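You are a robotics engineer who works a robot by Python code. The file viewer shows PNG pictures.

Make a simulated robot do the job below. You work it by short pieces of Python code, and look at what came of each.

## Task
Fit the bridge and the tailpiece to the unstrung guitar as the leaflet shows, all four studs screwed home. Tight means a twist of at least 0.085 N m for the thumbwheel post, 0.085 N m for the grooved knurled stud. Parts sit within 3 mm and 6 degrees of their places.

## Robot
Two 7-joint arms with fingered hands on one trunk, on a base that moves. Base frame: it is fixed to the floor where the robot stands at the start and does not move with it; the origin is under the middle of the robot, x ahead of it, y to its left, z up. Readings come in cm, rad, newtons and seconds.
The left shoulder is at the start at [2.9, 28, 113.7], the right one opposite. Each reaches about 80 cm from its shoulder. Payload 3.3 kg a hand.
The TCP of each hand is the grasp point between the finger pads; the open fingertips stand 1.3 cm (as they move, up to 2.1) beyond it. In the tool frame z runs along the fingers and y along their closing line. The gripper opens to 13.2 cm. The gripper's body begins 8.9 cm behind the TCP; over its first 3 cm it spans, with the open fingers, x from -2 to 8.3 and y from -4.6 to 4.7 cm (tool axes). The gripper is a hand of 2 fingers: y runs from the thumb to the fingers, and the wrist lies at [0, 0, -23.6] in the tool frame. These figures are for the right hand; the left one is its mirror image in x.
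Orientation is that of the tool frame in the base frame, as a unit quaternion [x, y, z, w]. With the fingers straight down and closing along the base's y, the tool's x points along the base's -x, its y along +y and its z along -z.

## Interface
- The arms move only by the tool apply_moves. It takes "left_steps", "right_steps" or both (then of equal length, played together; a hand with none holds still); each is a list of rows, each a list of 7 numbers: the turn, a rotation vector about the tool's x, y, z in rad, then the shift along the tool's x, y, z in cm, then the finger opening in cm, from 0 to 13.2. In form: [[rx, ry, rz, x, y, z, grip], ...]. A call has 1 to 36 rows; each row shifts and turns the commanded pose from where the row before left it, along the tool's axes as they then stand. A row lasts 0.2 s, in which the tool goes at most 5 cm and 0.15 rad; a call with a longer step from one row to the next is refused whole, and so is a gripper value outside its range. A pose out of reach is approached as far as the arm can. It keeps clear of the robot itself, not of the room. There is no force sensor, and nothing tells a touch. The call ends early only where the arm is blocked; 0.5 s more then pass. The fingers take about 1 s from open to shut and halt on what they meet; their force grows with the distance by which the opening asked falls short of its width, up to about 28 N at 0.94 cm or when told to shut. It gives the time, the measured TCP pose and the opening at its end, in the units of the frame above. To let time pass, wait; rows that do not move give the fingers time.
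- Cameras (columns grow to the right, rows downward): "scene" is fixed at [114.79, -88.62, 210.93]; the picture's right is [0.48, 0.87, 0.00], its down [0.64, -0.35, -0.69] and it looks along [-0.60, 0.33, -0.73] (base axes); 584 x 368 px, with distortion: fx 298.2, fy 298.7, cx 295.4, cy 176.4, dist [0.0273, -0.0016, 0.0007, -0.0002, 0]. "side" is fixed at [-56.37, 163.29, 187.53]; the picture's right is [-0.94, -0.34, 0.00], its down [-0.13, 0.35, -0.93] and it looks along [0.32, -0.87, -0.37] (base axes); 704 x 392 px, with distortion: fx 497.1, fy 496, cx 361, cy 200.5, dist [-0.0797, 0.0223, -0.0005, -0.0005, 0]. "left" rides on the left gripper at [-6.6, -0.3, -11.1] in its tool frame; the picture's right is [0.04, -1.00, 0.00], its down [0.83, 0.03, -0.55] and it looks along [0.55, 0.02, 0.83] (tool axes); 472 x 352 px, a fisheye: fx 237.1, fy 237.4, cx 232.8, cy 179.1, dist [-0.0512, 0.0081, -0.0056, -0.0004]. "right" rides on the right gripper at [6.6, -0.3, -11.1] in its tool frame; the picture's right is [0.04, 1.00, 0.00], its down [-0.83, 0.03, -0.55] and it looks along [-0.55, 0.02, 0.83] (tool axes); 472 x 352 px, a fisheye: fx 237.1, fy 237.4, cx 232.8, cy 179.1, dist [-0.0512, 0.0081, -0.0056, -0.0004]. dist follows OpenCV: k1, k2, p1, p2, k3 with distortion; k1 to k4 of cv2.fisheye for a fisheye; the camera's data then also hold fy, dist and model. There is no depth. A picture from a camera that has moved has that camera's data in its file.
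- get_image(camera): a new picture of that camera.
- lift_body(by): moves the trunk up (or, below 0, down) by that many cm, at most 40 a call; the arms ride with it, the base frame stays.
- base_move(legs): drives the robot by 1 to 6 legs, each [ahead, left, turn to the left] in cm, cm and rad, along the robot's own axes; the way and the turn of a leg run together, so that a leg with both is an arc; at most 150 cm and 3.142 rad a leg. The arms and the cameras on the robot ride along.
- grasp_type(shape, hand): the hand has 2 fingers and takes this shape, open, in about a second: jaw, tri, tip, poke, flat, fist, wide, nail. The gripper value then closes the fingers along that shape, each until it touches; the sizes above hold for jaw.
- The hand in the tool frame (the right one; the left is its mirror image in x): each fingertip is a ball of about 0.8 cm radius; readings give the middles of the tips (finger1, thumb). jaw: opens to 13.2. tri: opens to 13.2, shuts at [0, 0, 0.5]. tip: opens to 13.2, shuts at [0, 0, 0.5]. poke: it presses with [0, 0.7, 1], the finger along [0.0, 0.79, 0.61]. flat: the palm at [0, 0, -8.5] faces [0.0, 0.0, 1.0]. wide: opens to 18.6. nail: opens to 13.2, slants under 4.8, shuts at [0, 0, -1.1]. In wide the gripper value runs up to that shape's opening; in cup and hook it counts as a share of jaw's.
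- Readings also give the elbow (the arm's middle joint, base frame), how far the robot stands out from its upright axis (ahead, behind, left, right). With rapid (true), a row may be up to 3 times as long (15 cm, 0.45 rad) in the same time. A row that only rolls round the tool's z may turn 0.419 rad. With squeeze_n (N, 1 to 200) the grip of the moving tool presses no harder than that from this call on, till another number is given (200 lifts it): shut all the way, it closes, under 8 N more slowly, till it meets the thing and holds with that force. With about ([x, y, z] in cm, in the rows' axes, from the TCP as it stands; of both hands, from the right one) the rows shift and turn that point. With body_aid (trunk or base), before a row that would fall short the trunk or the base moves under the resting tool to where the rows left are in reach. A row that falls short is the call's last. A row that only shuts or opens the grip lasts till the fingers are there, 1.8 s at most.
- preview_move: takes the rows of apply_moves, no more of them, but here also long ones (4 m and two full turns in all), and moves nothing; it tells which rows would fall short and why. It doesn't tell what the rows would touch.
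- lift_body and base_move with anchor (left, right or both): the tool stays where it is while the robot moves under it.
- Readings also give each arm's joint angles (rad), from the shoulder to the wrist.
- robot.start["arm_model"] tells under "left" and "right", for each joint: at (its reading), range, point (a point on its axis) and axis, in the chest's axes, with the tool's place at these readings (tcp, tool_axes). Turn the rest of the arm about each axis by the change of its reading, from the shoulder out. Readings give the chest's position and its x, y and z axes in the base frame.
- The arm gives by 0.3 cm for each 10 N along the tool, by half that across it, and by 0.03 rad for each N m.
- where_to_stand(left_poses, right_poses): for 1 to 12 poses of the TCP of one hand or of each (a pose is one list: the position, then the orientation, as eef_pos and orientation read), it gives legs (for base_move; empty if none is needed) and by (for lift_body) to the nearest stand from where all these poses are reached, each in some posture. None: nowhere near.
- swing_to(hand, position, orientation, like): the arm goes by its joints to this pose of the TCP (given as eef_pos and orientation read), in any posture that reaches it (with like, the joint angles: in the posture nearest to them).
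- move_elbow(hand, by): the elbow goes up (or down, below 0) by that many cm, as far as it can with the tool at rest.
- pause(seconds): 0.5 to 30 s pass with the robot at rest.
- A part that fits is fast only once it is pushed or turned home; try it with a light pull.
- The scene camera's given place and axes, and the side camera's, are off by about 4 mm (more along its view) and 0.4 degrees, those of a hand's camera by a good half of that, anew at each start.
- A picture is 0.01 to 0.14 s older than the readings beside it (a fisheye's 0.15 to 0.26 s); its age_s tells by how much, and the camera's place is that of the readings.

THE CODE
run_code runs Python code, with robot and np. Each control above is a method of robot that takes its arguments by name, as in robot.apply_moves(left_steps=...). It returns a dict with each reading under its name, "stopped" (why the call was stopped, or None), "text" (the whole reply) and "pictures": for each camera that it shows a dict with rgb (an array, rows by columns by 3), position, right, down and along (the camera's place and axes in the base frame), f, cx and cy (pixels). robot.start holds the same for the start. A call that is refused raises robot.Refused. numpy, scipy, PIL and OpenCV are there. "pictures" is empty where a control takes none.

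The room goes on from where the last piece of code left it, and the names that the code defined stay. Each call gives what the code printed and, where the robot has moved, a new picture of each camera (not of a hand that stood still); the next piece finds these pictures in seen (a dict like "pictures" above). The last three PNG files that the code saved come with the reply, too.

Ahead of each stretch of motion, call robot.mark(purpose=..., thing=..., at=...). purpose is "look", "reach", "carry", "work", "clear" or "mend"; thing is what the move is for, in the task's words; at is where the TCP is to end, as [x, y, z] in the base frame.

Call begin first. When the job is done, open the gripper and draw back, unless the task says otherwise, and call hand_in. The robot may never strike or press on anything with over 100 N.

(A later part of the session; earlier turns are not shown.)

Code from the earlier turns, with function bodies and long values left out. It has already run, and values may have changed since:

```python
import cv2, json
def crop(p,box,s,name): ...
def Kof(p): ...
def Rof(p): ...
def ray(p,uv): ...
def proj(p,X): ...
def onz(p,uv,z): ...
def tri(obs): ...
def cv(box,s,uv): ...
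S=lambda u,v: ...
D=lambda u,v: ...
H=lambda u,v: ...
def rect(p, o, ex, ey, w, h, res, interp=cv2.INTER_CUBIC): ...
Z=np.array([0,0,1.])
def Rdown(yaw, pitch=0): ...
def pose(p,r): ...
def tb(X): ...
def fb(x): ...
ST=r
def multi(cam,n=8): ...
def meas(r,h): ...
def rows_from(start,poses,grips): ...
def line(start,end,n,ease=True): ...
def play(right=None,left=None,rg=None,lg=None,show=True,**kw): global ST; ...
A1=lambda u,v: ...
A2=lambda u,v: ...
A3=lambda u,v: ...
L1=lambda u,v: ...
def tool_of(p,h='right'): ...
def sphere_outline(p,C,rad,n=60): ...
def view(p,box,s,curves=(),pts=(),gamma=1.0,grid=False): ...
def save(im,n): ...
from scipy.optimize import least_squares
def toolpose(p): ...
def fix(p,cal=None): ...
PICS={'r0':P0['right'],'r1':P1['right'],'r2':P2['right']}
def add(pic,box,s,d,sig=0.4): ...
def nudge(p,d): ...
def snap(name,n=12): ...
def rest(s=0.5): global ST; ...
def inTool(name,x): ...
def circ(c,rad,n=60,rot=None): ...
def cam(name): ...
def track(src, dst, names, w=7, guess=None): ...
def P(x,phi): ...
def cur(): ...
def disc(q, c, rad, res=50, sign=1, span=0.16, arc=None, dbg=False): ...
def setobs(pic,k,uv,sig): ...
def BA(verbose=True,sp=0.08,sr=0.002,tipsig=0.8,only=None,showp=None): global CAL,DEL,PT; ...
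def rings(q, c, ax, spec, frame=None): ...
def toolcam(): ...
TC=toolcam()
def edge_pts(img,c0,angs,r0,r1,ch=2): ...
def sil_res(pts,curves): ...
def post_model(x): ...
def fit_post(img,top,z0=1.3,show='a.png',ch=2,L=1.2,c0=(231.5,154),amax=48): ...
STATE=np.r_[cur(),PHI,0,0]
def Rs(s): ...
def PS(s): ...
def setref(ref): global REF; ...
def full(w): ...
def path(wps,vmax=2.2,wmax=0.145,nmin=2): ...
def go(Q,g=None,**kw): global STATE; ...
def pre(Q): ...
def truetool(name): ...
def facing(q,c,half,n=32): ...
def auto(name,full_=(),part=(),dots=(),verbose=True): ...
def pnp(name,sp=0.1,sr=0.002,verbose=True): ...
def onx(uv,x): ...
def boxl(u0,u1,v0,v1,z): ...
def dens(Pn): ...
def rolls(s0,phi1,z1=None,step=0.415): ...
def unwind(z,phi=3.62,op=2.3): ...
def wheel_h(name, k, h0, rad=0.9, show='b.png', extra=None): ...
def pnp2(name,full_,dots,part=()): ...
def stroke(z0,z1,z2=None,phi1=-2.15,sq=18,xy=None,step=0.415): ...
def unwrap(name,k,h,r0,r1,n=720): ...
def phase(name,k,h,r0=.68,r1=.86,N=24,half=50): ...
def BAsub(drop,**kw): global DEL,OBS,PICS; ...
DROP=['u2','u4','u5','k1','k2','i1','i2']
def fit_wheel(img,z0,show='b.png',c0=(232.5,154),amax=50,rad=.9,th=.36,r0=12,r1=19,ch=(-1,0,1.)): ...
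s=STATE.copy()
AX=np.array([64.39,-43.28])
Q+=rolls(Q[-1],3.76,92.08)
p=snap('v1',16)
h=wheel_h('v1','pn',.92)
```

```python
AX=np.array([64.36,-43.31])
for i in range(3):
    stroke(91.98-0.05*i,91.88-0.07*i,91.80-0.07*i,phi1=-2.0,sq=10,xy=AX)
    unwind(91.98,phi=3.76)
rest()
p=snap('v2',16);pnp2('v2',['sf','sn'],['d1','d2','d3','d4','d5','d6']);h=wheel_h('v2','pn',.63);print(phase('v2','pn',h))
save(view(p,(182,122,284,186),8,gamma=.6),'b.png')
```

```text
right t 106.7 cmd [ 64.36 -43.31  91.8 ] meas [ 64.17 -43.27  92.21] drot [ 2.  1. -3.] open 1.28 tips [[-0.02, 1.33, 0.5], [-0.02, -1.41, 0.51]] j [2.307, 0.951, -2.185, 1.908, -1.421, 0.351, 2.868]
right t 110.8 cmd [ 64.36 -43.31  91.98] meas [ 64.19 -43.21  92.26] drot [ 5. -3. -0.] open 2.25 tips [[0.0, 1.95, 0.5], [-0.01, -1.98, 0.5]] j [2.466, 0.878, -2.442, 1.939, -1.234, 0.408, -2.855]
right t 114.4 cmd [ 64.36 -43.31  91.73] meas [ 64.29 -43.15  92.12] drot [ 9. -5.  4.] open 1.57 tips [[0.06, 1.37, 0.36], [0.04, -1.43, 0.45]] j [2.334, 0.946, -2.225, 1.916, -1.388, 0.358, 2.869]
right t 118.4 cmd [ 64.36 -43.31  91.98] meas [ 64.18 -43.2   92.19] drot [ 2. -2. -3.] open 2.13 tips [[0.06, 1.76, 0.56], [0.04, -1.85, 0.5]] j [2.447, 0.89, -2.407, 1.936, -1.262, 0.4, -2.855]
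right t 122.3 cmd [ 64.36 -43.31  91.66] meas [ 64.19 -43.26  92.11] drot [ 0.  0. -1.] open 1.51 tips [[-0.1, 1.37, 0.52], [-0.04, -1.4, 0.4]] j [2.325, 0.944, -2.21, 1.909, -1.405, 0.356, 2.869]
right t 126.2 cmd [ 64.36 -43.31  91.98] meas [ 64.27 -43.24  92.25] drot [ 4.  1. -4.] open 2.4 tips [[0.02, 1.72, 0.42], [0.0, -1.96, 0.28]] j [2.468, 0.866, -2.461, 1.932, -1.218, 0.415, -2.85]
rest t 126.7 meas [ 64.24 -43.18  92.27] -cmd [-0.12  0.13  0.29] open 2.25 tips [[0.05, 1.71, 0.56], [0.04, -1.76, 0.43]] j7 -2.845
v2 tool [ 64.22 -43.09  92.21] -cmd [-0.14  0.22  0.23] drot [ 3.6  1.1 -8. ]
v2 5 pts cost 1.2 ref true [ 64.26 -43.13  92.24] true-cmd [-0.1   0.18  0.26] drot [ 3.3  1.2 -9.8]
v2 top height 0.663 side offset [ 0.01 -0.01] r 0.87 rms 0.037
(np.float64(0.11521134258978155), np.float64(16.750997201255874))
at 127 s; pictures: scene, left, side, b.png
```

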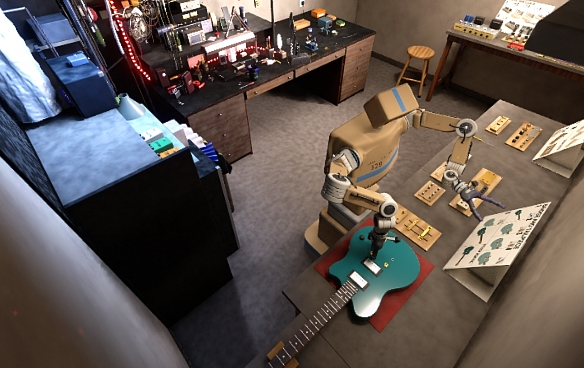

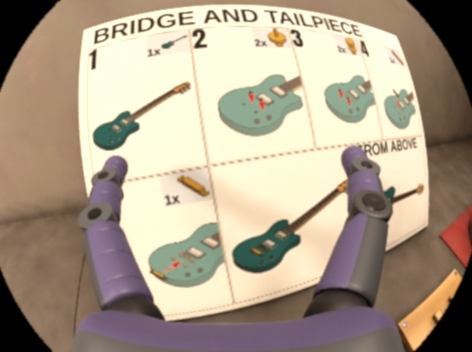

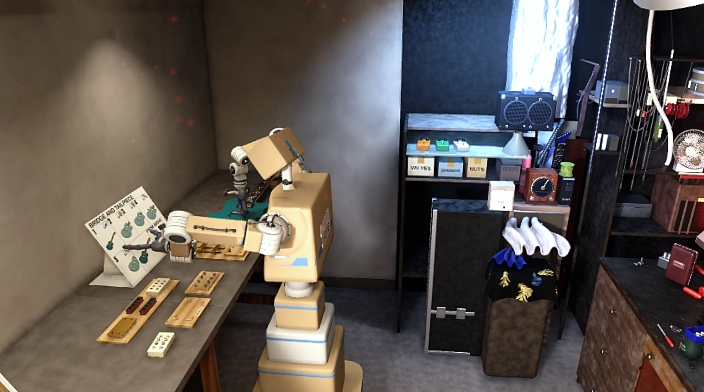

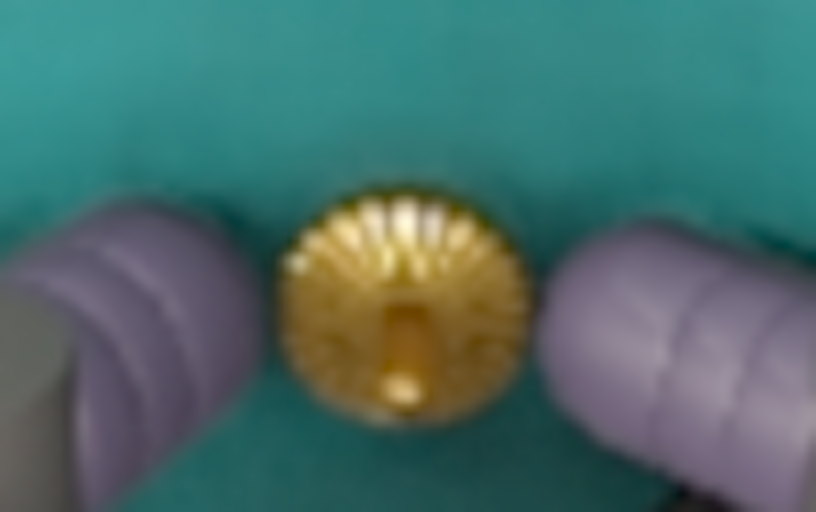

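```python
AX=np.array([64.32,-43.34])
stroke(91.82,91.64,91.58,phi1=-1.61,sq=14,xy=AX);rest()
p=snap('v3',16);pnp2('v3',['sf','sn'],['d2','d3','d4','d5','d6']);print(phase('v3','pn',.57))
s=STATE.copy()
r=go([s+[0,0,0,-.13,0,0],s+[0,0,0,-.26,0,0],s+[0,0,0,-.393,0,0]]);rest()
p=snap('v4',16);pnp2('v4',['sf','sn'],['d2','d3','d4','d5','d6']);print(phase('v4','pn',.57))
save(np.hstack([view(PICS[k],(182,122,284,186),6,gamma=.6) for k in ('v3','v4')]),'b.png')
ims=[cv2.resize(np.roll(unwrap(k,'pn',.57,.4,.92),180,1),None,fx=1.8,fy=3) for k in ('v3','v4')]
save(np.vstack(ims),'a.png')
```

```text
right t 130.4 cmd [ 64.32 -43.34  91.58] meas [ 64.18 -43.32  92.18] drot [-0. -3. -5.] open 1.7 tips [[-0.04, 1.31, 0.44], [0.02, -1.4, 0.38]] j [2.344, 0.942, -2.236, 1.916, -1.388, 0.36, 2.487]
rest t 130.9 meas [ 64.19 -43.31  92.18] -cmd [-0.13  0.03  0.6 ] open 1.7 tips [[-0.04, 1.31, 0.44], [0.02, -1.4, 0.38]] j7 2.487
v3 tool [ 64.28 -43.26  92.  ] -cmd [-0.04  0.08  0.42] drot [-0.5 -3.4 -6.2]
v3 6 pts cost 2.4 ref true [ 64.18 -43.22  92.15] true-cmd [-0.14  0.12  0.57] drot [-1.8 -3.2 -8.5]
(np.float64(-0.05296934121859096), np.float64(12.842175739748077))
right t 131.9 cmd [ 64.32 -43.34  91.58] meas [ 64.23 -43.22  92.1 ] drot [ 1. -2.  1.] open 1.69 tips [[-0.04, 1.31, 0.44], [0.02, -1.4, 0.38]] j [2.327, 0.946, -2.218, 1.913, -1.393, 0.353, 2.871]
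rest t 132.4 meas [ 64.22 -43.21  92.1 ] -cmd [-0.1   0.13  0.52] open 1.69 tips [[-0.04, 1.31, 0.44], [0.02, -1.4, 0.38]] j7 2.875
v4 tool [ 64.18 -43.12  92.23] -cmd [-0.14  0.22  0.65] drot [ 0.8 -3.9 -0.6]
v4 5 pts cost 14.5 ref true [ 64.2  -43.17  92.15] true-cmd [-0.12  0.17  0.57] drot [ 0.1 -4.3 -1.9]
(np.float64(-0.06153508864083238), np.float64(16.2380337021759))
at 132 s; pictures: scene, right, left, side, b.png, a.png
```

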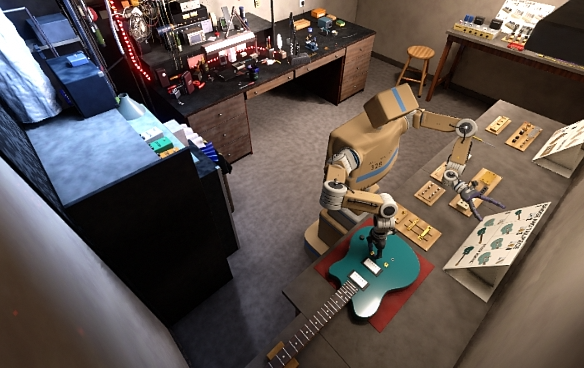

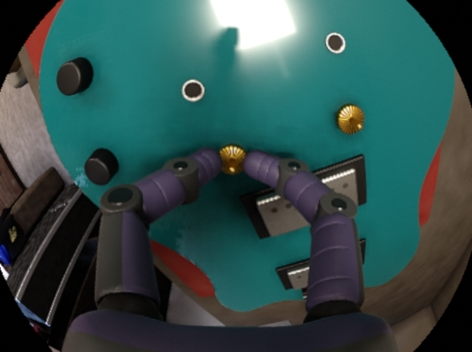

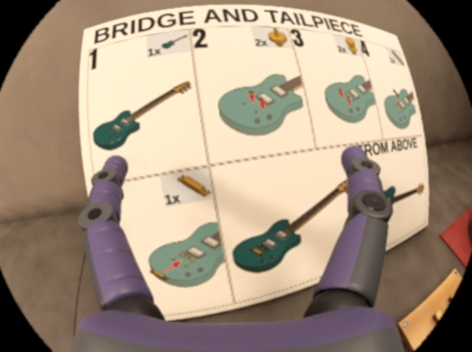

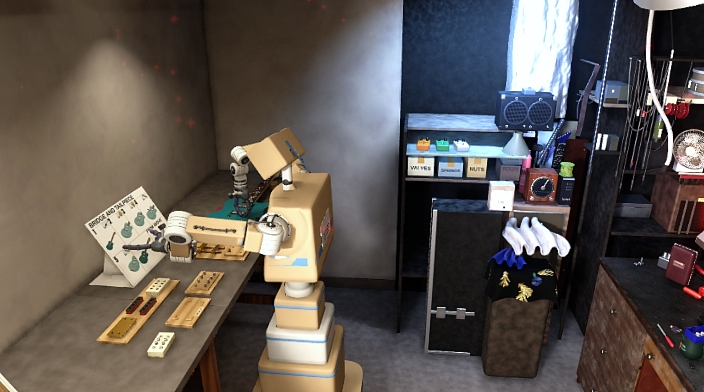

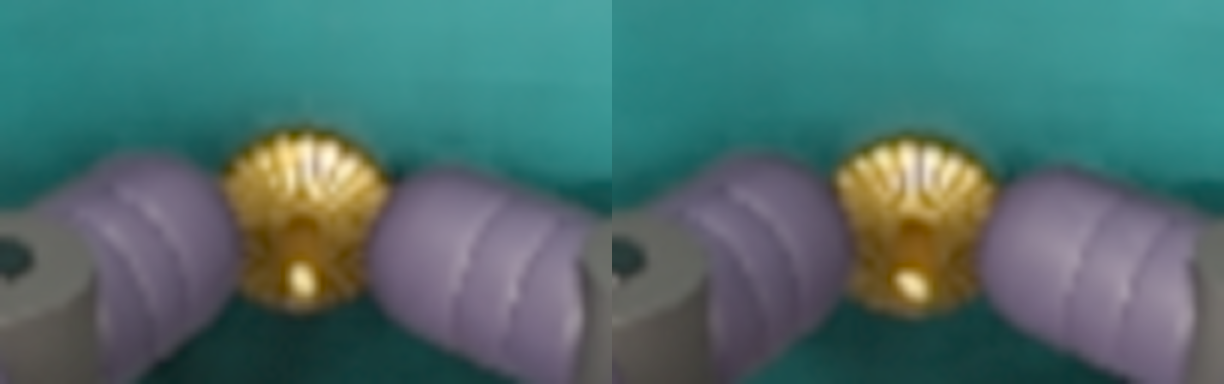

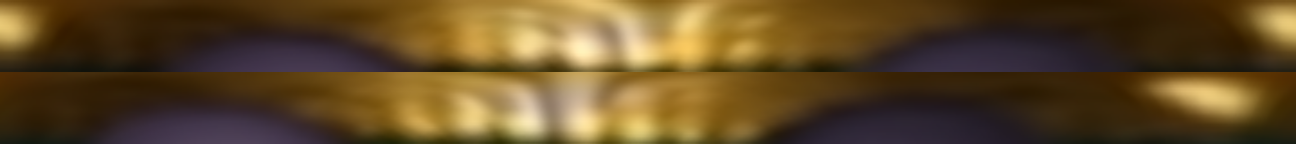

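```python
robot.mark(purpose="reach",thing="grooved knurled stud",at=[float(a) for a in fb([60.4,-11.7,89.5])])
def from_state(s,wps,**kw):
    Q0=STATE.copy();STATE[:]=s
    try: return list(path(wps,**kw))
    finally: STATE[:]=Q0
s=STATE.copy();s[2]=91.9
Q=[s]+from_state(s,[(s[0],s[1],93.2,s[3]+.02),(s[0]-0.1,s[1]+0.6,94.8,s[3]+.15),(63.6,-36,96,-1.3),(61,-16,94.3,0.4),(60.55,-11.9,91.2,0.8)],vmax=3.5)
print(np.array(Q)[:,:4].round(2))
r=go(Q,g=2.6);rest()
p=snap('s1',16)
save(view(p,(100,0,400,240),4,gamma=.8),'a.png')
```

```text
[[ 64.32 -43.34  91.9   -2.  ]
 [ 64.32 -43.34  92.84  -1.99]
 [ 64.27 -43.03  94.36  -1.91]
 [ 64.15 -42.14  95.11  -1.78]
 [ 64.   -40.56  95.55  -1.64]
 [ 63.84 -38.64  95.85  -1.5 ]
 [ 63.67 -36.69  95.99  -1.35]
 [ 63.49 -34.95  96.    -1.21]
 [ 63.29 -33.24  95.97  -1.07]
 [ 63.08 -31.52  95.93  -0.93]
 [ 62.85 -29.8   95.86  -0.79]
 [ 62.62 -28.09  95.76  -0.65]
 [ 62.39 -26.38  95.65  -0.5 ]
 [ 62.15 -24.69  95.51  -0.36]
 [ 61.92 -23.01  95.34  -0.22]
 [ 61.69 -21.36  95.15  -0.08]
 [ 61.47 -19.73  94.93   0.06]
 [ 61.26 -18.14  94.68   0.21]
 [ 61.07 -16.59  94.41   0.35]
 [ 60.9  -15.12  93.97   0.48]
 [ 60.75 -13.81  93.01   0.61]
 [ 60.64 -12.73  91.99   0.72]
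 [ 60.55 -11.9   91.2    0.8 ]]
right t 138.1 cmd [ 60.55 -11.9   91.2 ] meas [ 60.41 -11.89  91.25] drot [-1. -4. -4.] open 2.68 tips [[0.03, 2.08, 0.55], [0.07, -2.05, 0.44]] j [2.243, 0.059, -1.995, 1.944, -0.991, 0.443, 1.091]
rest t 138.6 meas [ 60.4  -11.9   91.25] -cmd [-0.15  0.    0.05] open 2.68 tips [[0.03, 2.08, 0.55], [0.07, -2.05, 0.44]] j7 1.091
s1 tool [ 60.51 -11.95  91.25] -cmd [-0.04 -0.05  0.05] drot [-2.1 -3.5 -4.2]
at 139 s; pictures: scene, right, left, side, a.png
```

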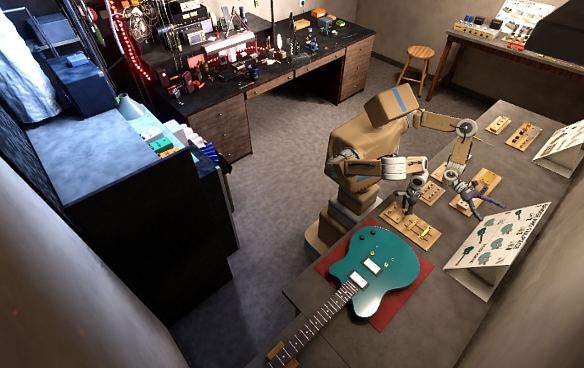

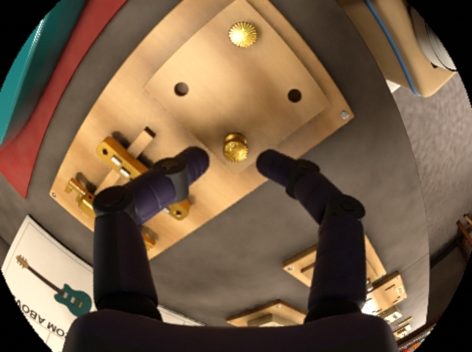

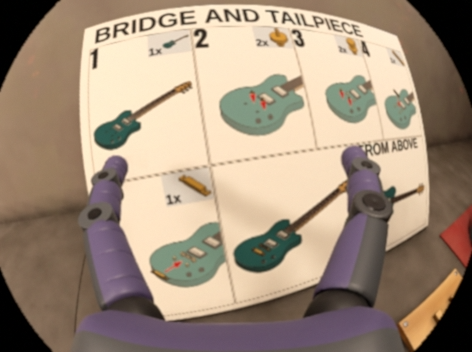

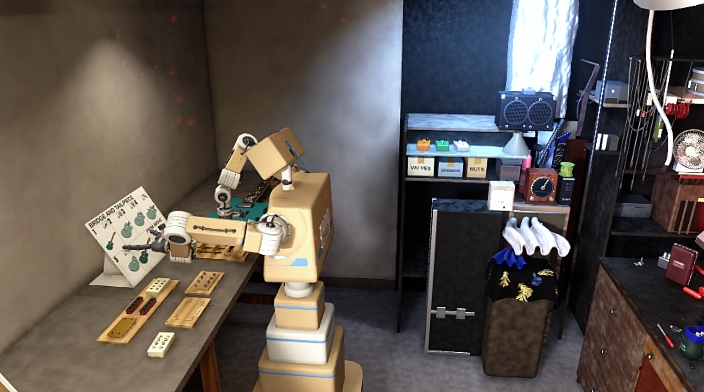

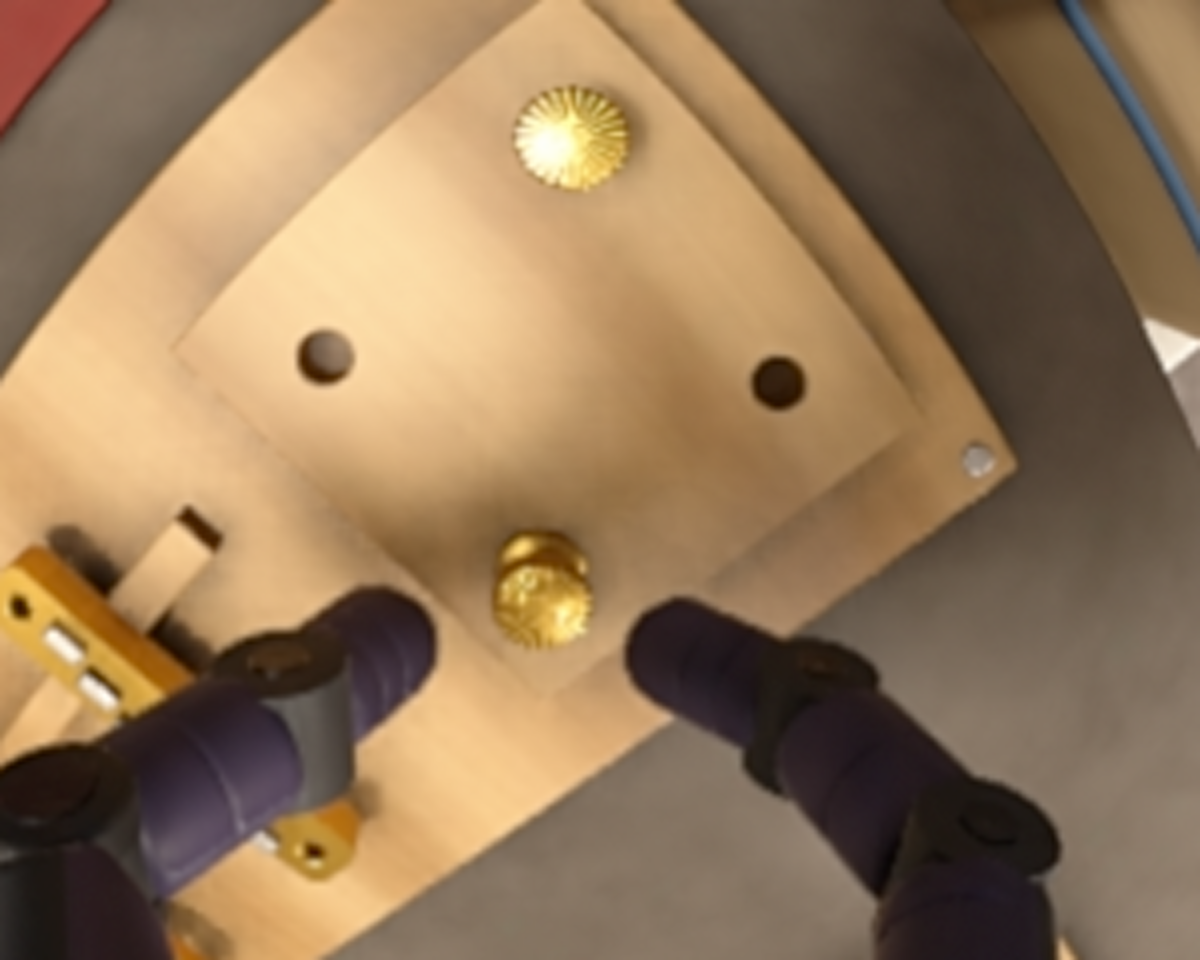

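```python
add('s1',(100,0),4,{'blk_fr':(173,348),'blk_nl':(924,421),'stud_nr':(572,138),'stud_fl':(543,606),'scr_nl':(978,460),'tray_nl':(1019,464),'bh_r':(20,607),'bh_l':(312,852),'blk_fl':(546,697),'hole_fr':(326,357),'hole_nl':(779,383)},0.35)
add('p1',(100,0),4,{'hole_fr':(866,290)},0.35)
add('c1',(120,230),7,{'hole_fr':(670,297)},0.4)
DROP+=['p2','h3','i4','v1','v2','v3','v4','k3','u1','i3']
BAsub(DROP,only=['pf','pn','sf','sn','stud_fl','stud_nr','blk_fr','hole_fr','bh_l','bh_r'],showp=['s1','p1','h2'])
print(inTool('s1',PT['stud_fl']));t,r_=truetool('s1');print('true-cmd',tb(t)-STATE[:3])
q=cam('s1');c=fb(PT['stud_fl'])
STUD=[(0,.76),(-.5,.76),(-1.2,.72),(-1.4,.72)]
save(np.hstack([view(q,(204,115,264,175),10,rings(q,c,Z,STUD),gamma=.8),view(q,(204,115,264,175),10,gamma=.8)]),'b.png')
```

```text
cost 60.3 cal [-0.114, 0.026, 0.0] [-0.71 -1.05 -0.09] sd [0.03 0.03 0.05] [1.41 1.64 1.64]
p1 d [-0.01 -0.02 -0.02] [ 0.55 -0.18  0.41] rms 0.28 max 0.86
h2 d [-0.1   0.03  0.07] [0.17 0.38 0.45] rms 0.06 max 0.13
s1 d [-0.01  0.06  0.06] [ 0.18  0.02 -0.24] rms 0.2 max 0.54
tips [ 0.07  0.03  0.1  -0.05  0.34  0.6  -0.89 -0.19]
bh_l [ 67.43 -10.58  88.85] [0.07 0.05 0.1 ]
bh_r [ 67.44 -17.97  88.83] [0.05 0.03 0.07]
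blk_fr [ 62.1  -18.72  87.94] [0.04 0.03 0.07]
hole_fr [ 60.42 -16.74  88.  ] [0.04 0.04 0.08]
pf [ 71.56 -43.24  90.91] [0.04 0.04 0.07]
pn [ 64.18 -43.2   90.92] [0.04 0.04 0.06]
sf [ 71.96 -38.76  90.93] [0.03 0.04 0.06]
sn [ 63.79 -38.73  90.93] [0.03 0.03 0.06]
stud_fl [ 60.42 -11.73  89.37] [0.04 0.04 0.08]
stud_nr [ 55.42 -16.71  89.31] [0.03 0.03 0.07]
[-0.05  0.19  1.93]
true-cmd [-0.05  0.01  0.11]
at 139 s; pictures: b.png
```

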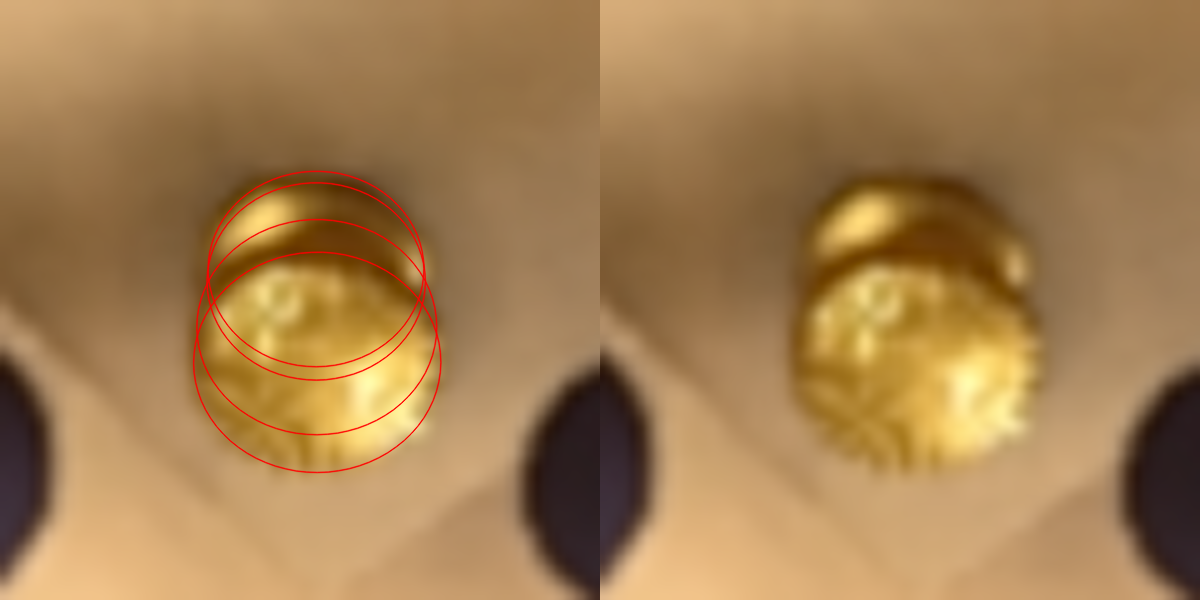

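```python
tg=(60.48,-11.74,89.38)
Q=list(path([(tg[0],tg[1],90.3),tg],vmax=0.9))
n=len(Q);Q+=[Q[-1]]*3
r=go(Q,g=[2.6]*(n-1)+[2.25,1.9,1.5,0.0],squeeze_n=10);rest()
p=snap('s2',16)
save(np.hstack([view(p,(195,125,270,200),8,gamma=.7),view(p,(120,0,360,240),2.5)]),'a.png')
```

```text
right t 141.0 cmd [ 60.48 -11.74  89.38] meas [ 60.39 -11.62  89.61] drot [-1. -4. -4.] open 1.63 tips [[0.05, 1.37, 0.36], [0.02, -1.51, 0.3]] j [2.197, 0.04, -2.014, 1.939, -0.983, 0.394, 1.093]
rest t 141.5 meas [ 60.39 -11.62  89.62] -cmd [-0.09  0.12  0.24] open 1.41 tips [[-0.03, 1.2, 0.37], [0.02, -1.51, 0.3]] j7 1.093
s2 tool [ 60.37 -11.58  89.52] -cmd [-0.11  0.16  0.14] drot [-0.7 -2.3 -5.3]
at 141 s; pictures: scene, right, side, a.png
```

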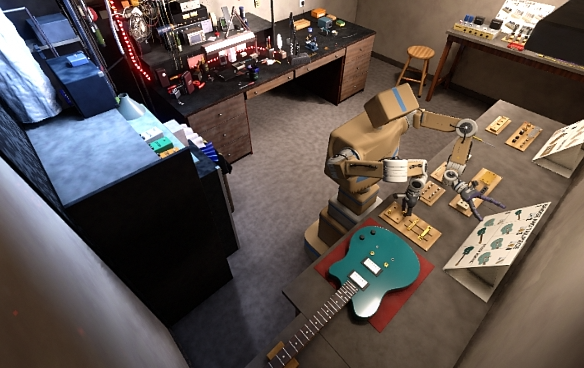

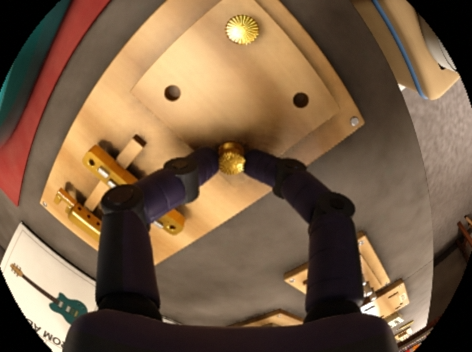

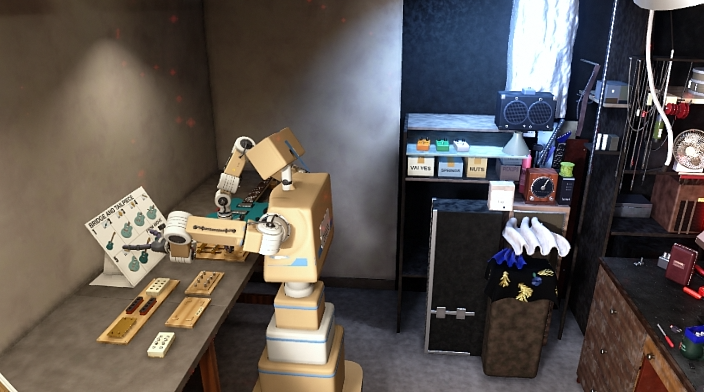

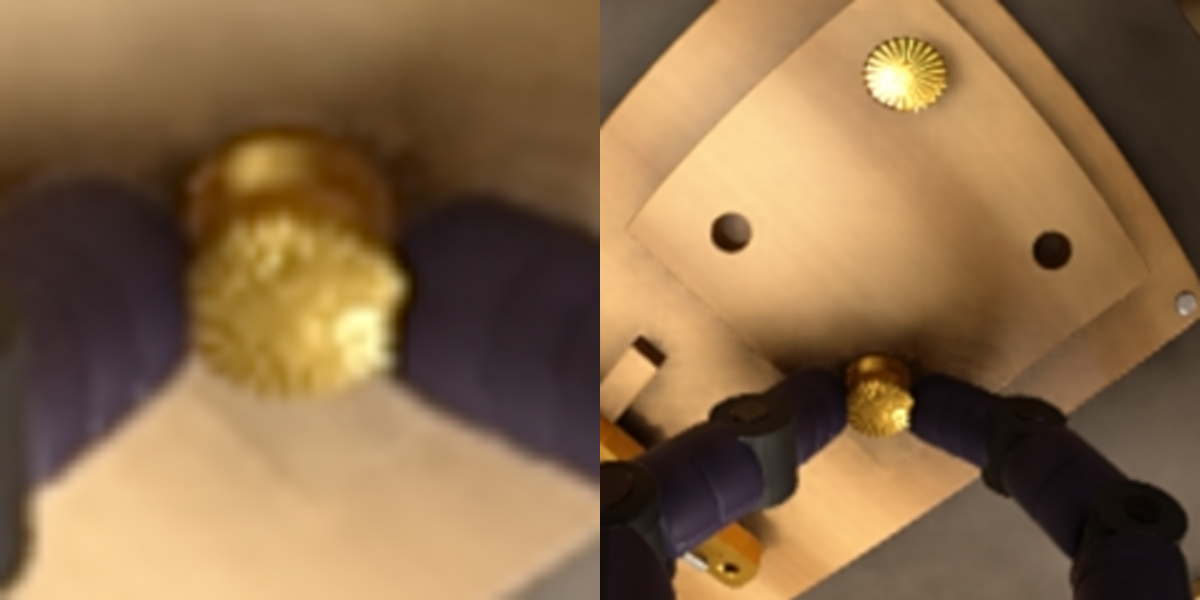

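```python
add('s2',(120,0),2.5,{'blk_fr':(27,230),'stud_nr':(306,74),'hole_fr':(131,232),'hole_nl':(452,250),'scr_nl':(587,303),'bh_l':(130,568)},0.4)
PT['hole_nl']=np.r_[PT['post_nl'][:2] if 'post_nl' in PT else [55.44,-11.71],88.0]
pnp('s2');print(inTool('s2',PT['stud_fl']))
q=cam('s2');c=fb(PT['stud_fl']);t,r_=q['_tool']
cs=rings(q,c,Z,STUD)+[(sphere_outline(q,t+r_.apply(x),0.8),(0,255,255)) for x in ST['right_fingertips']]
save(np.hstack([view(q,(195,125,270,200),8,cs,gamma=.5),view(q,(195,125,270,200),8,gamma=.5)]),'b.png')
```

```text
s2 6 pts cost 6.7 ref true [ 60.55 -11.7   89.49] true-cmd [0.07 0.04 0.11] drot [-1.  -3.2 -5.8]
[0.11 0.08 0.12]
at 141 s; pictures: b.png
```

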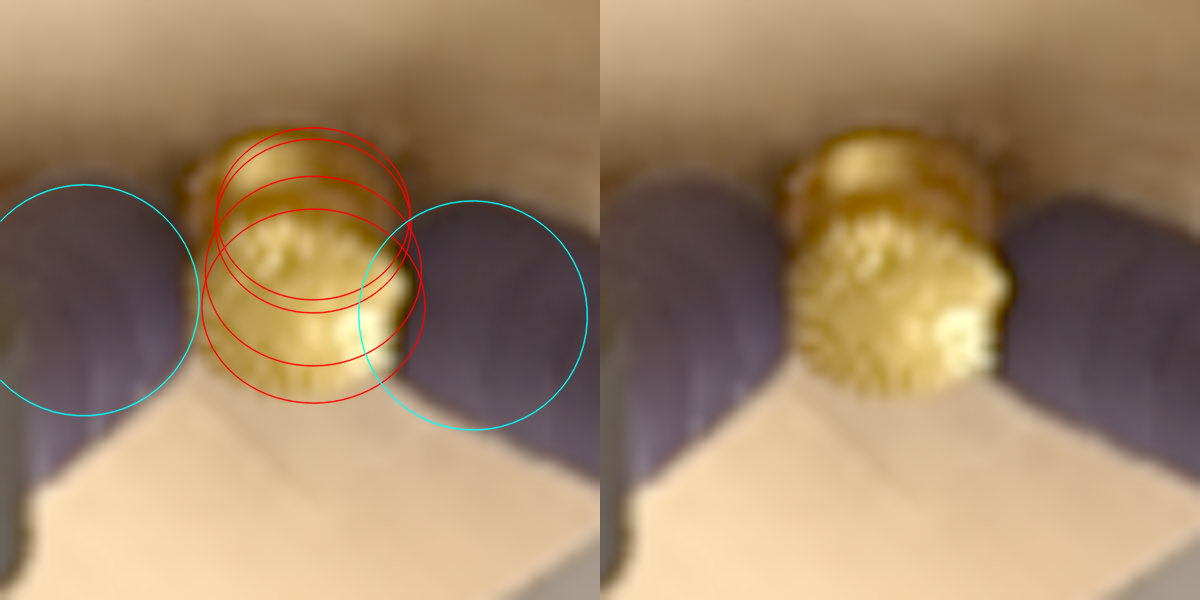

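```python
robot.mark(purpose="carry",thing="grooved knurled stud",at=[float(a) for a in fb([72.0,-38.8,92.9])])
s=STATE.copy()
Q=path([(s[0],s[1],s[2]+1.0,s[3]),(s[0],s[1],s[2]+2.0,s[3]+.03),(s[0]+0.7,s[1]-1.6,94.0,s[3]+.35),(64,-20,96.0,1.75),(71.0,-36.5,95.8,3.3),(72.08,-38.88,94.9,3.6)],vmax=3.0)
print(len(Q))
r=go(Q);rest()
p=snap('h4',30)
save(view(p,(100,20,400,260),4,gamma=.8),'a.png')
save(np.hstack([view(PICS[k],(205,122,261,182),10,gamma=.6) for k in ('s2','h4')]),'b.png')
```

```text
23
right t 146.7 cmd [ 72.08 -38.88  94.9 ] meas [ 72.   -39.13  94.8 ] drot [ 1. -6. -4.] open 1.14 tips [[-0.02, 1.14, 0.4], [0.03, -1.42, 0.39]] j [2.347, 0.578, -2.4, 1.567, -1.192, 0.586, -2.738]
rest t 147.2 meas [ 71.98 -39.15  94.84] -cmd [-0.1  -0.27 -0.06] open 1.14 tips [[-0.02, 1.14, 0.4], [0.03, -1.42, 0.39]] j7 -2.74
h4 tool [ 71.93 -39.02  94.97] -cmd [-0.15 -0.14  0.07] drot [ 0.5 -5.9 -6.8]
at 147 s; pictures: scene, right, side, a.png, b.png
```

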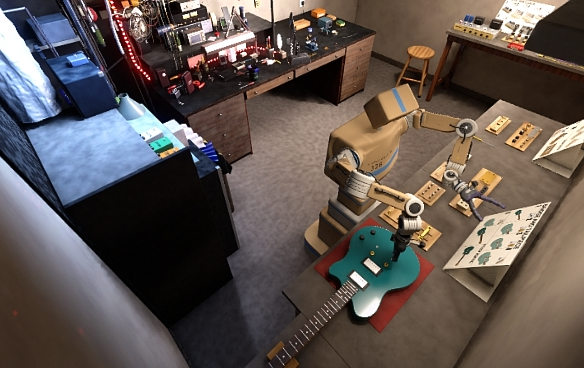

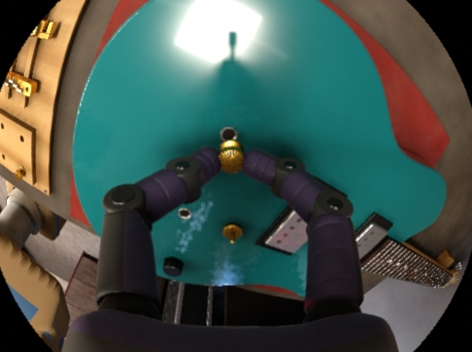

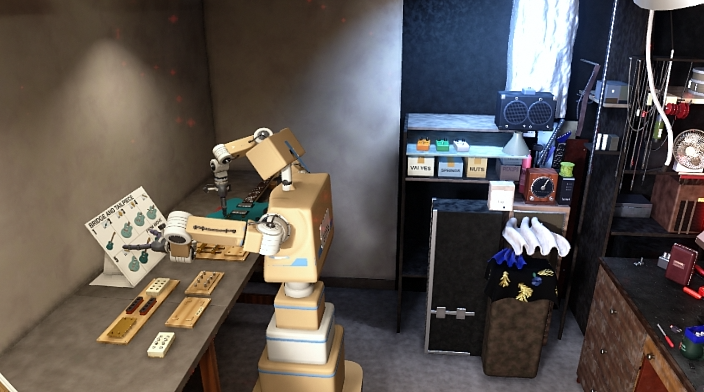

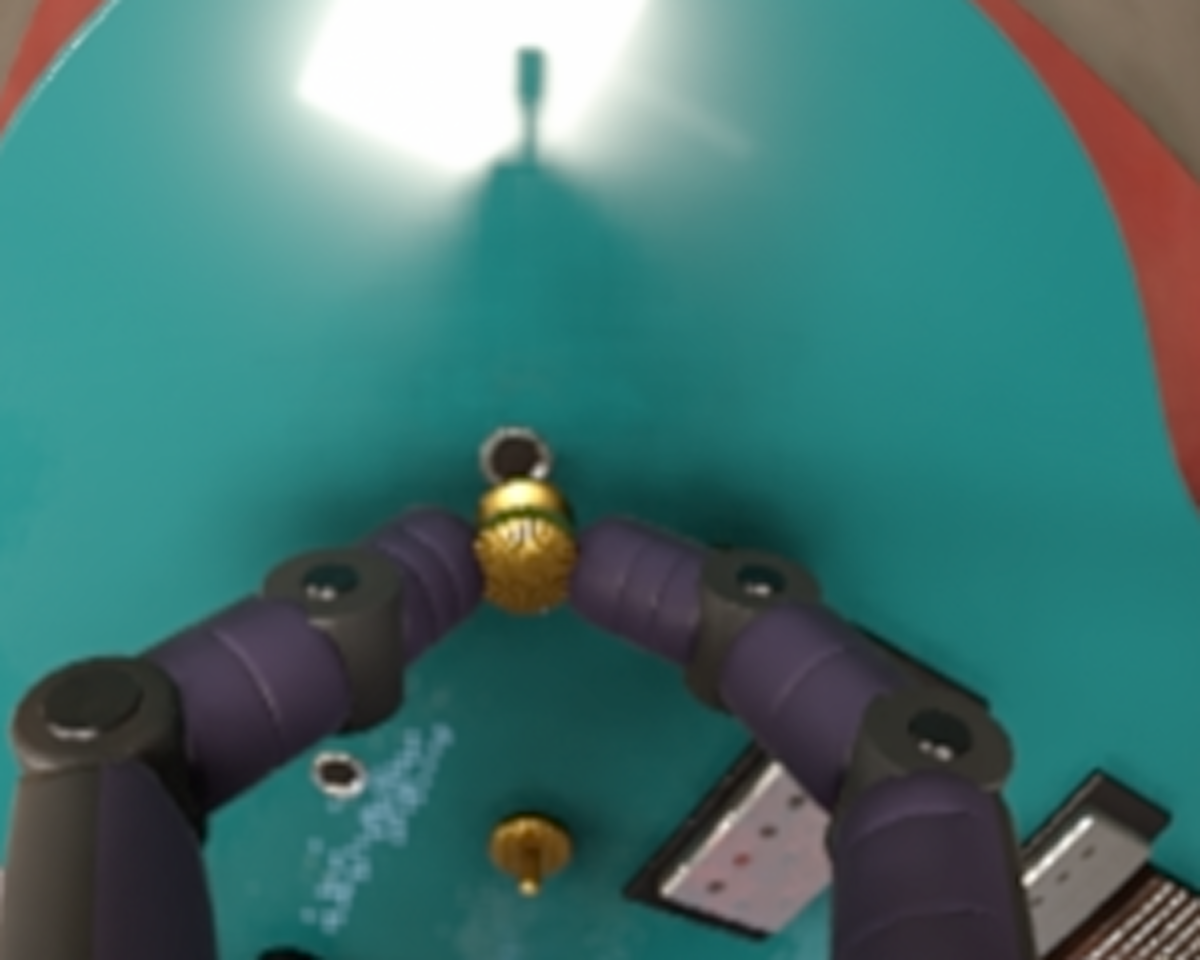

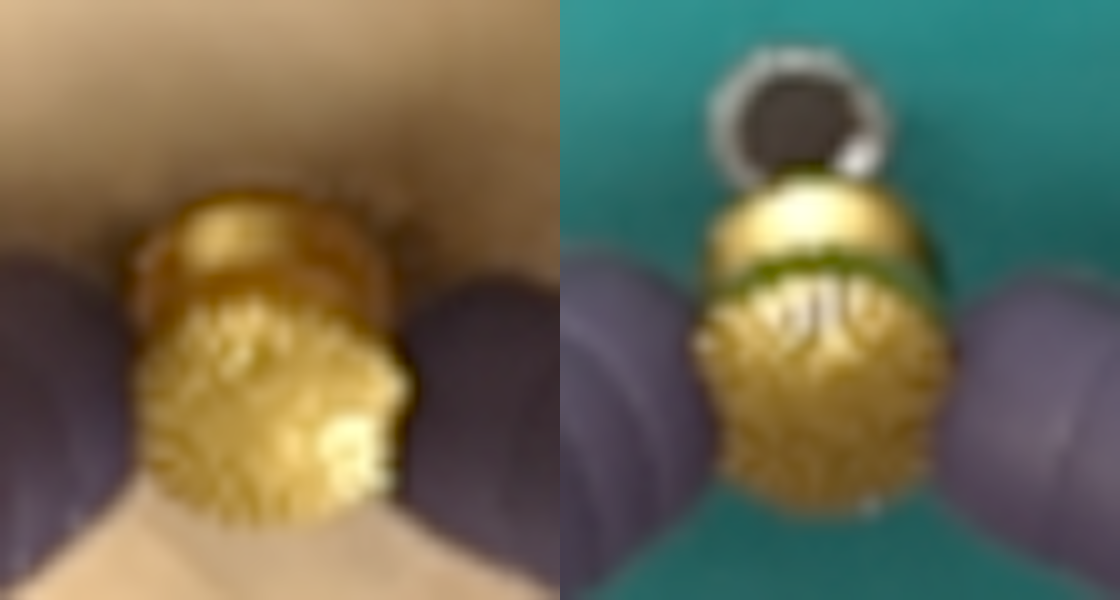

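```python
auto('h4',['sn'],['sf'],['d3','d4','d5','d6'])
add('h4',(100,20),4,{'ring_n':(623,891)},0.4)
pnp('h4');print(inTool('h4',PT['sf']))
def stud_fit(img,topc,fl,z0,show='b.png'):
    # topc: pixel of head-top centre; fl: pixel of the flange's near edge (arc top)
    def f(x):
        c,ax=post_model([x[0],x[1],z0,x[2],x[3]])
        ring=rings(TC,c,ax,[(-1.38,.74)])[0];k=ring[:,1].argmin()
        cx=proj(TC,c-1.38*ax)[0]
        return np.r_[proj(TC,c)-topc,cx-fl[0],ring[k,1]-fl[1]]
    s=least_squares(f,np.zeros(4),jac=lambda x:np.array([(f(x+d)-f(x-d))/.01 for d in np.eye(4)*.005]).T)
    c,ax=post_model([s.x[0],s.x[1],z0,s.x[2],s.x[3]])
    print('head top',c,'tilt deg',np.degrees(s.x[2:]),'tip',c-2.2*ax)
    im={'rgb':img}
    save(np.hstack([view(im,(205,122,261,182),10,rings(TC,c,ax,[(0,.75),(-.5,.75),(-1.2,.74),(-1.38,.74)]),gamma=.6),view(im,(205,122,261,182),10,gamma=.6)]),show)
    return c,ax
bx=(205,122)
stud_fit(PICS['s2']['rgb'],cv(bx,10,(270,410)),cv(bx,10,(262,188)),0.12,'a.png')
c_,ax_=stud_fit(PICS['h4']['rgb'],cv(bx,10,(265,394)),cv(bx,10,(257,165)),0.26)
```

```text
sn [0.02 0.08 0.  ] 0.393 0.017
sf [0.02 0.07 0.  ] 0.426 0.009
d3 [-0.    0.08  0.  ] 0.165 0.019
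d4 [0.01 0.09 0.  ] 0.171 0.018
d5 [0.02 0.11 0.  ] 0.184 0.017
d6 [-0.    0.08  0.  ] 0.191 0.013
h4 7 pts cost 2.2 ref true [ 71.93 -39.09  94.99] true-cmd [-0.15 -0.21  0.09] drot [ 0.6 -5.9 -5.8]
[ 0.15 -0.29  4.06]
head top [ 0.15 -0.04  0.12] tilt deg [-1.99 -2.15] tip [ 0.07 -0.12  2.32]
head top [ 0.17 -0.07  0.26] tilt deg [ 1.48 -2.41] tip [ 0.22 -0.16  2.46]
at 147 s; pictures: a.png, b.png
```

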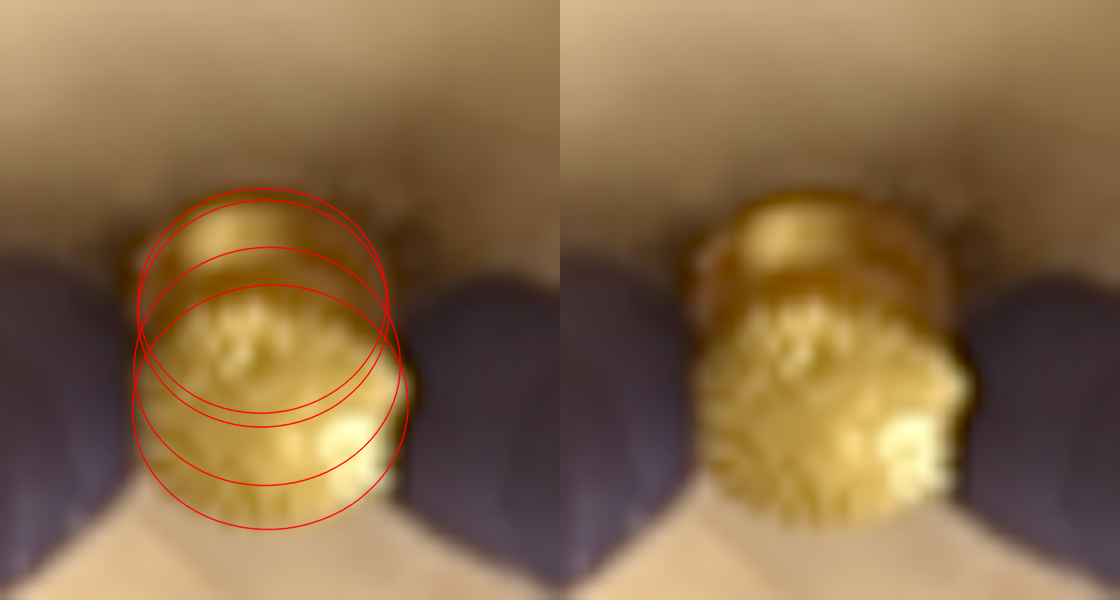

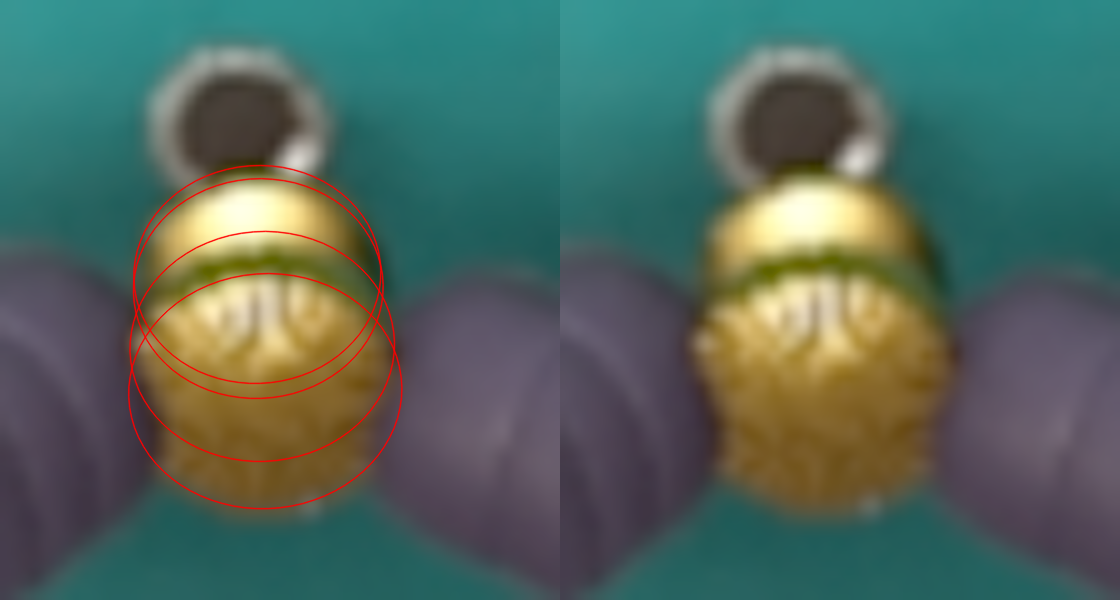

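```python
setref([0.19,-0.14,2.46]);print(STATE)
s=STATE.copy()
Q=path([(s[0]-0.08,s[1]+0.06,91.25,3.72)],vmax=0.6)
r=go(Q);rest()
p=snap('h5',16);auto('h5',['sn'],[],['d3','d4','d5','d6'],verbose=False);pnp('h5');print(PT['sf'])
save(np.hstack([view(PICS[k],(205,122,261,182),10,gamma=.6) for k in ('h4','h5')]),'b.png')
```

```text
[ 72.19 -38.67  92.44   3.6    0.     0.  ]
right t 148.9 cmd [ 72.03 -38.83  93.71] meas [ 71.82 -38.84  93.82] drot [ 3. -4. -4.] open 1.14 tips [[-0.02, 1.14, 0.4], [0.03, -1.42, 0.39]] j [2.33, 0.576, -2.414, 1.578, -1.155, 0.576, -2.84]
rest t 149.4 meas [ 71.81 -38.83  93.81] -cmd [-0.22 -0.    0.1 ] open 1.14 tips [[-0.02, 1.14, 0.4], [0.03, -1.42, 0.39]] j7 -2.84
h5 tool [ 71.94 -38.71  93.93] -cmd [-0.09  0.12  0.22] drot [ 3.6 -1.8 -4.8]
h5 5 pts cost 2.9 ref true [ 71.98 -38.63  91.39] true-cmd [-0.13 -0.02  0.14] drot [ 2.9 -2.3 -5.6]
[ 71.96 -38.76  90.93]
at 149 s; pictures: scene, right, side, b.png
```

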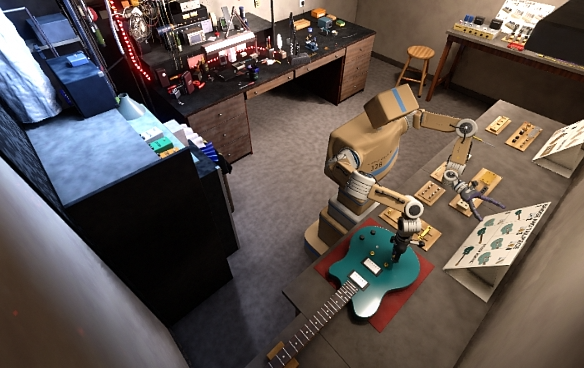

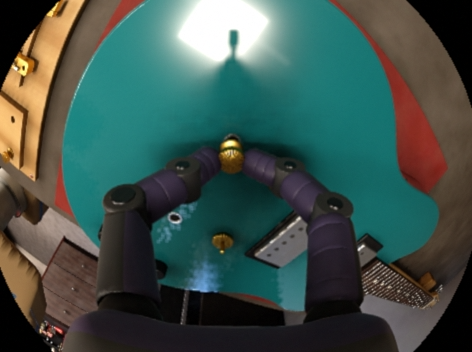

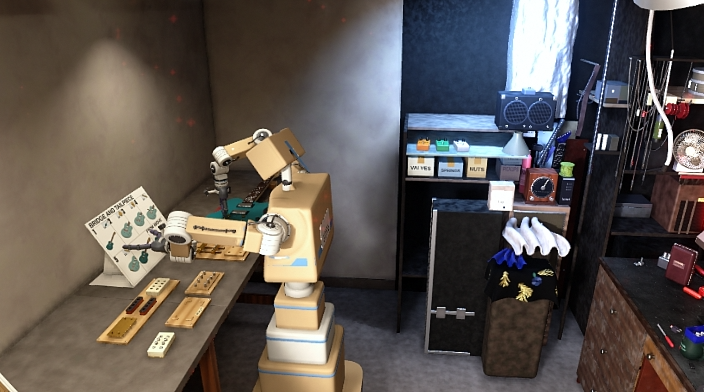

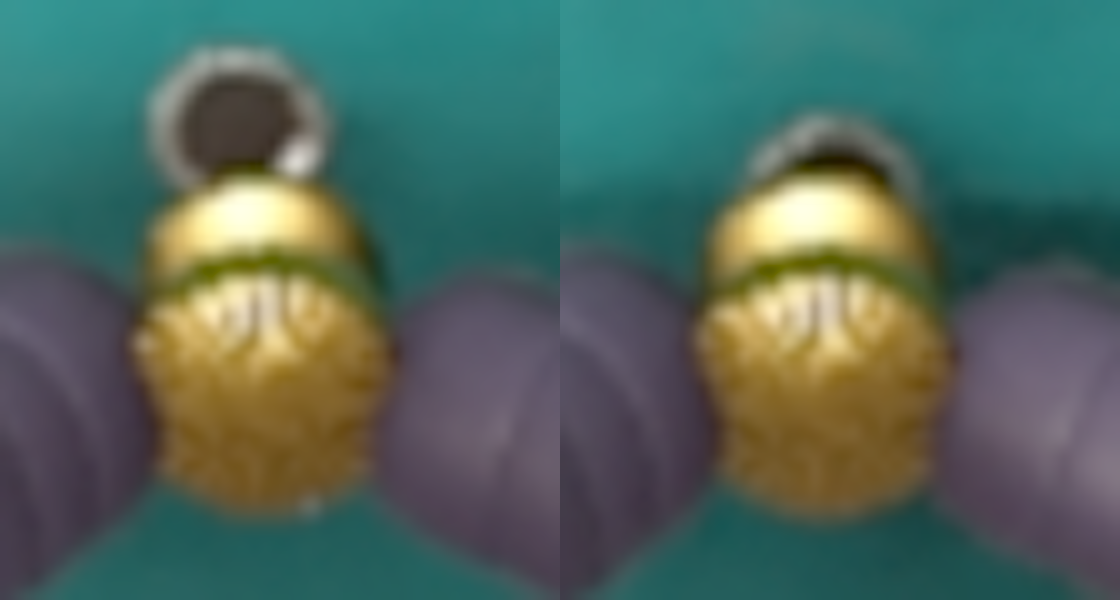

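```python
s=STATE.copy()
Q=path([(s[0]-0.01,s[1]-0.16,90.95),(s[0]-0.01,s[1]-0.17,90.25)],vmax=0.35)
r=go(Q);rest()
p=snap('i5',16);auto('i5',['sn'],[],['d3','d4','d5','d6'],verbose=False);pnp('i5');print(PT['sf'])
save(np.hstack([view(PICS[k],(205,122,261,182),10,gamma=.6) for k in ('h5','i5')]),'b.png')
```

```text
right t 150.7 cmd [ 72.02 -39.    92.71] meas [ 71.89 -38.93  93.02] drot [ 3. -4. -4.] open 1.08 tips [[-0.02, 1.14, 0.4], [0.03, -1.42, 0.39]] j [2.283, 0.6, -2.374, 1.578, -1.178, 0.532, -2.848]
rest t 151.2 meas [ 71.9  -38.93  93.03] -cmd [-0.12  0.08  0.32] open 1.08 tips [[-0.02, 1.14, 0.4], [0.03, -1.42, 0.39]] j7 -2.848
i5 tool [ 71.84 -38.93  92.81] -cmd [-0.18  0.07  0.1 ] drot [ 2.8 -1.6 -5.5]
i5 4 pts cost 1.0 ref true [ 71.92 -38.77  90.45] true-cmd [-0.18  0.01  0.2 ] drot [ 2.5 -1.5 -5.7]
[ 71.96 -38.76  90.93]
at 151 s; pictures: scene, right, side, b.png
```

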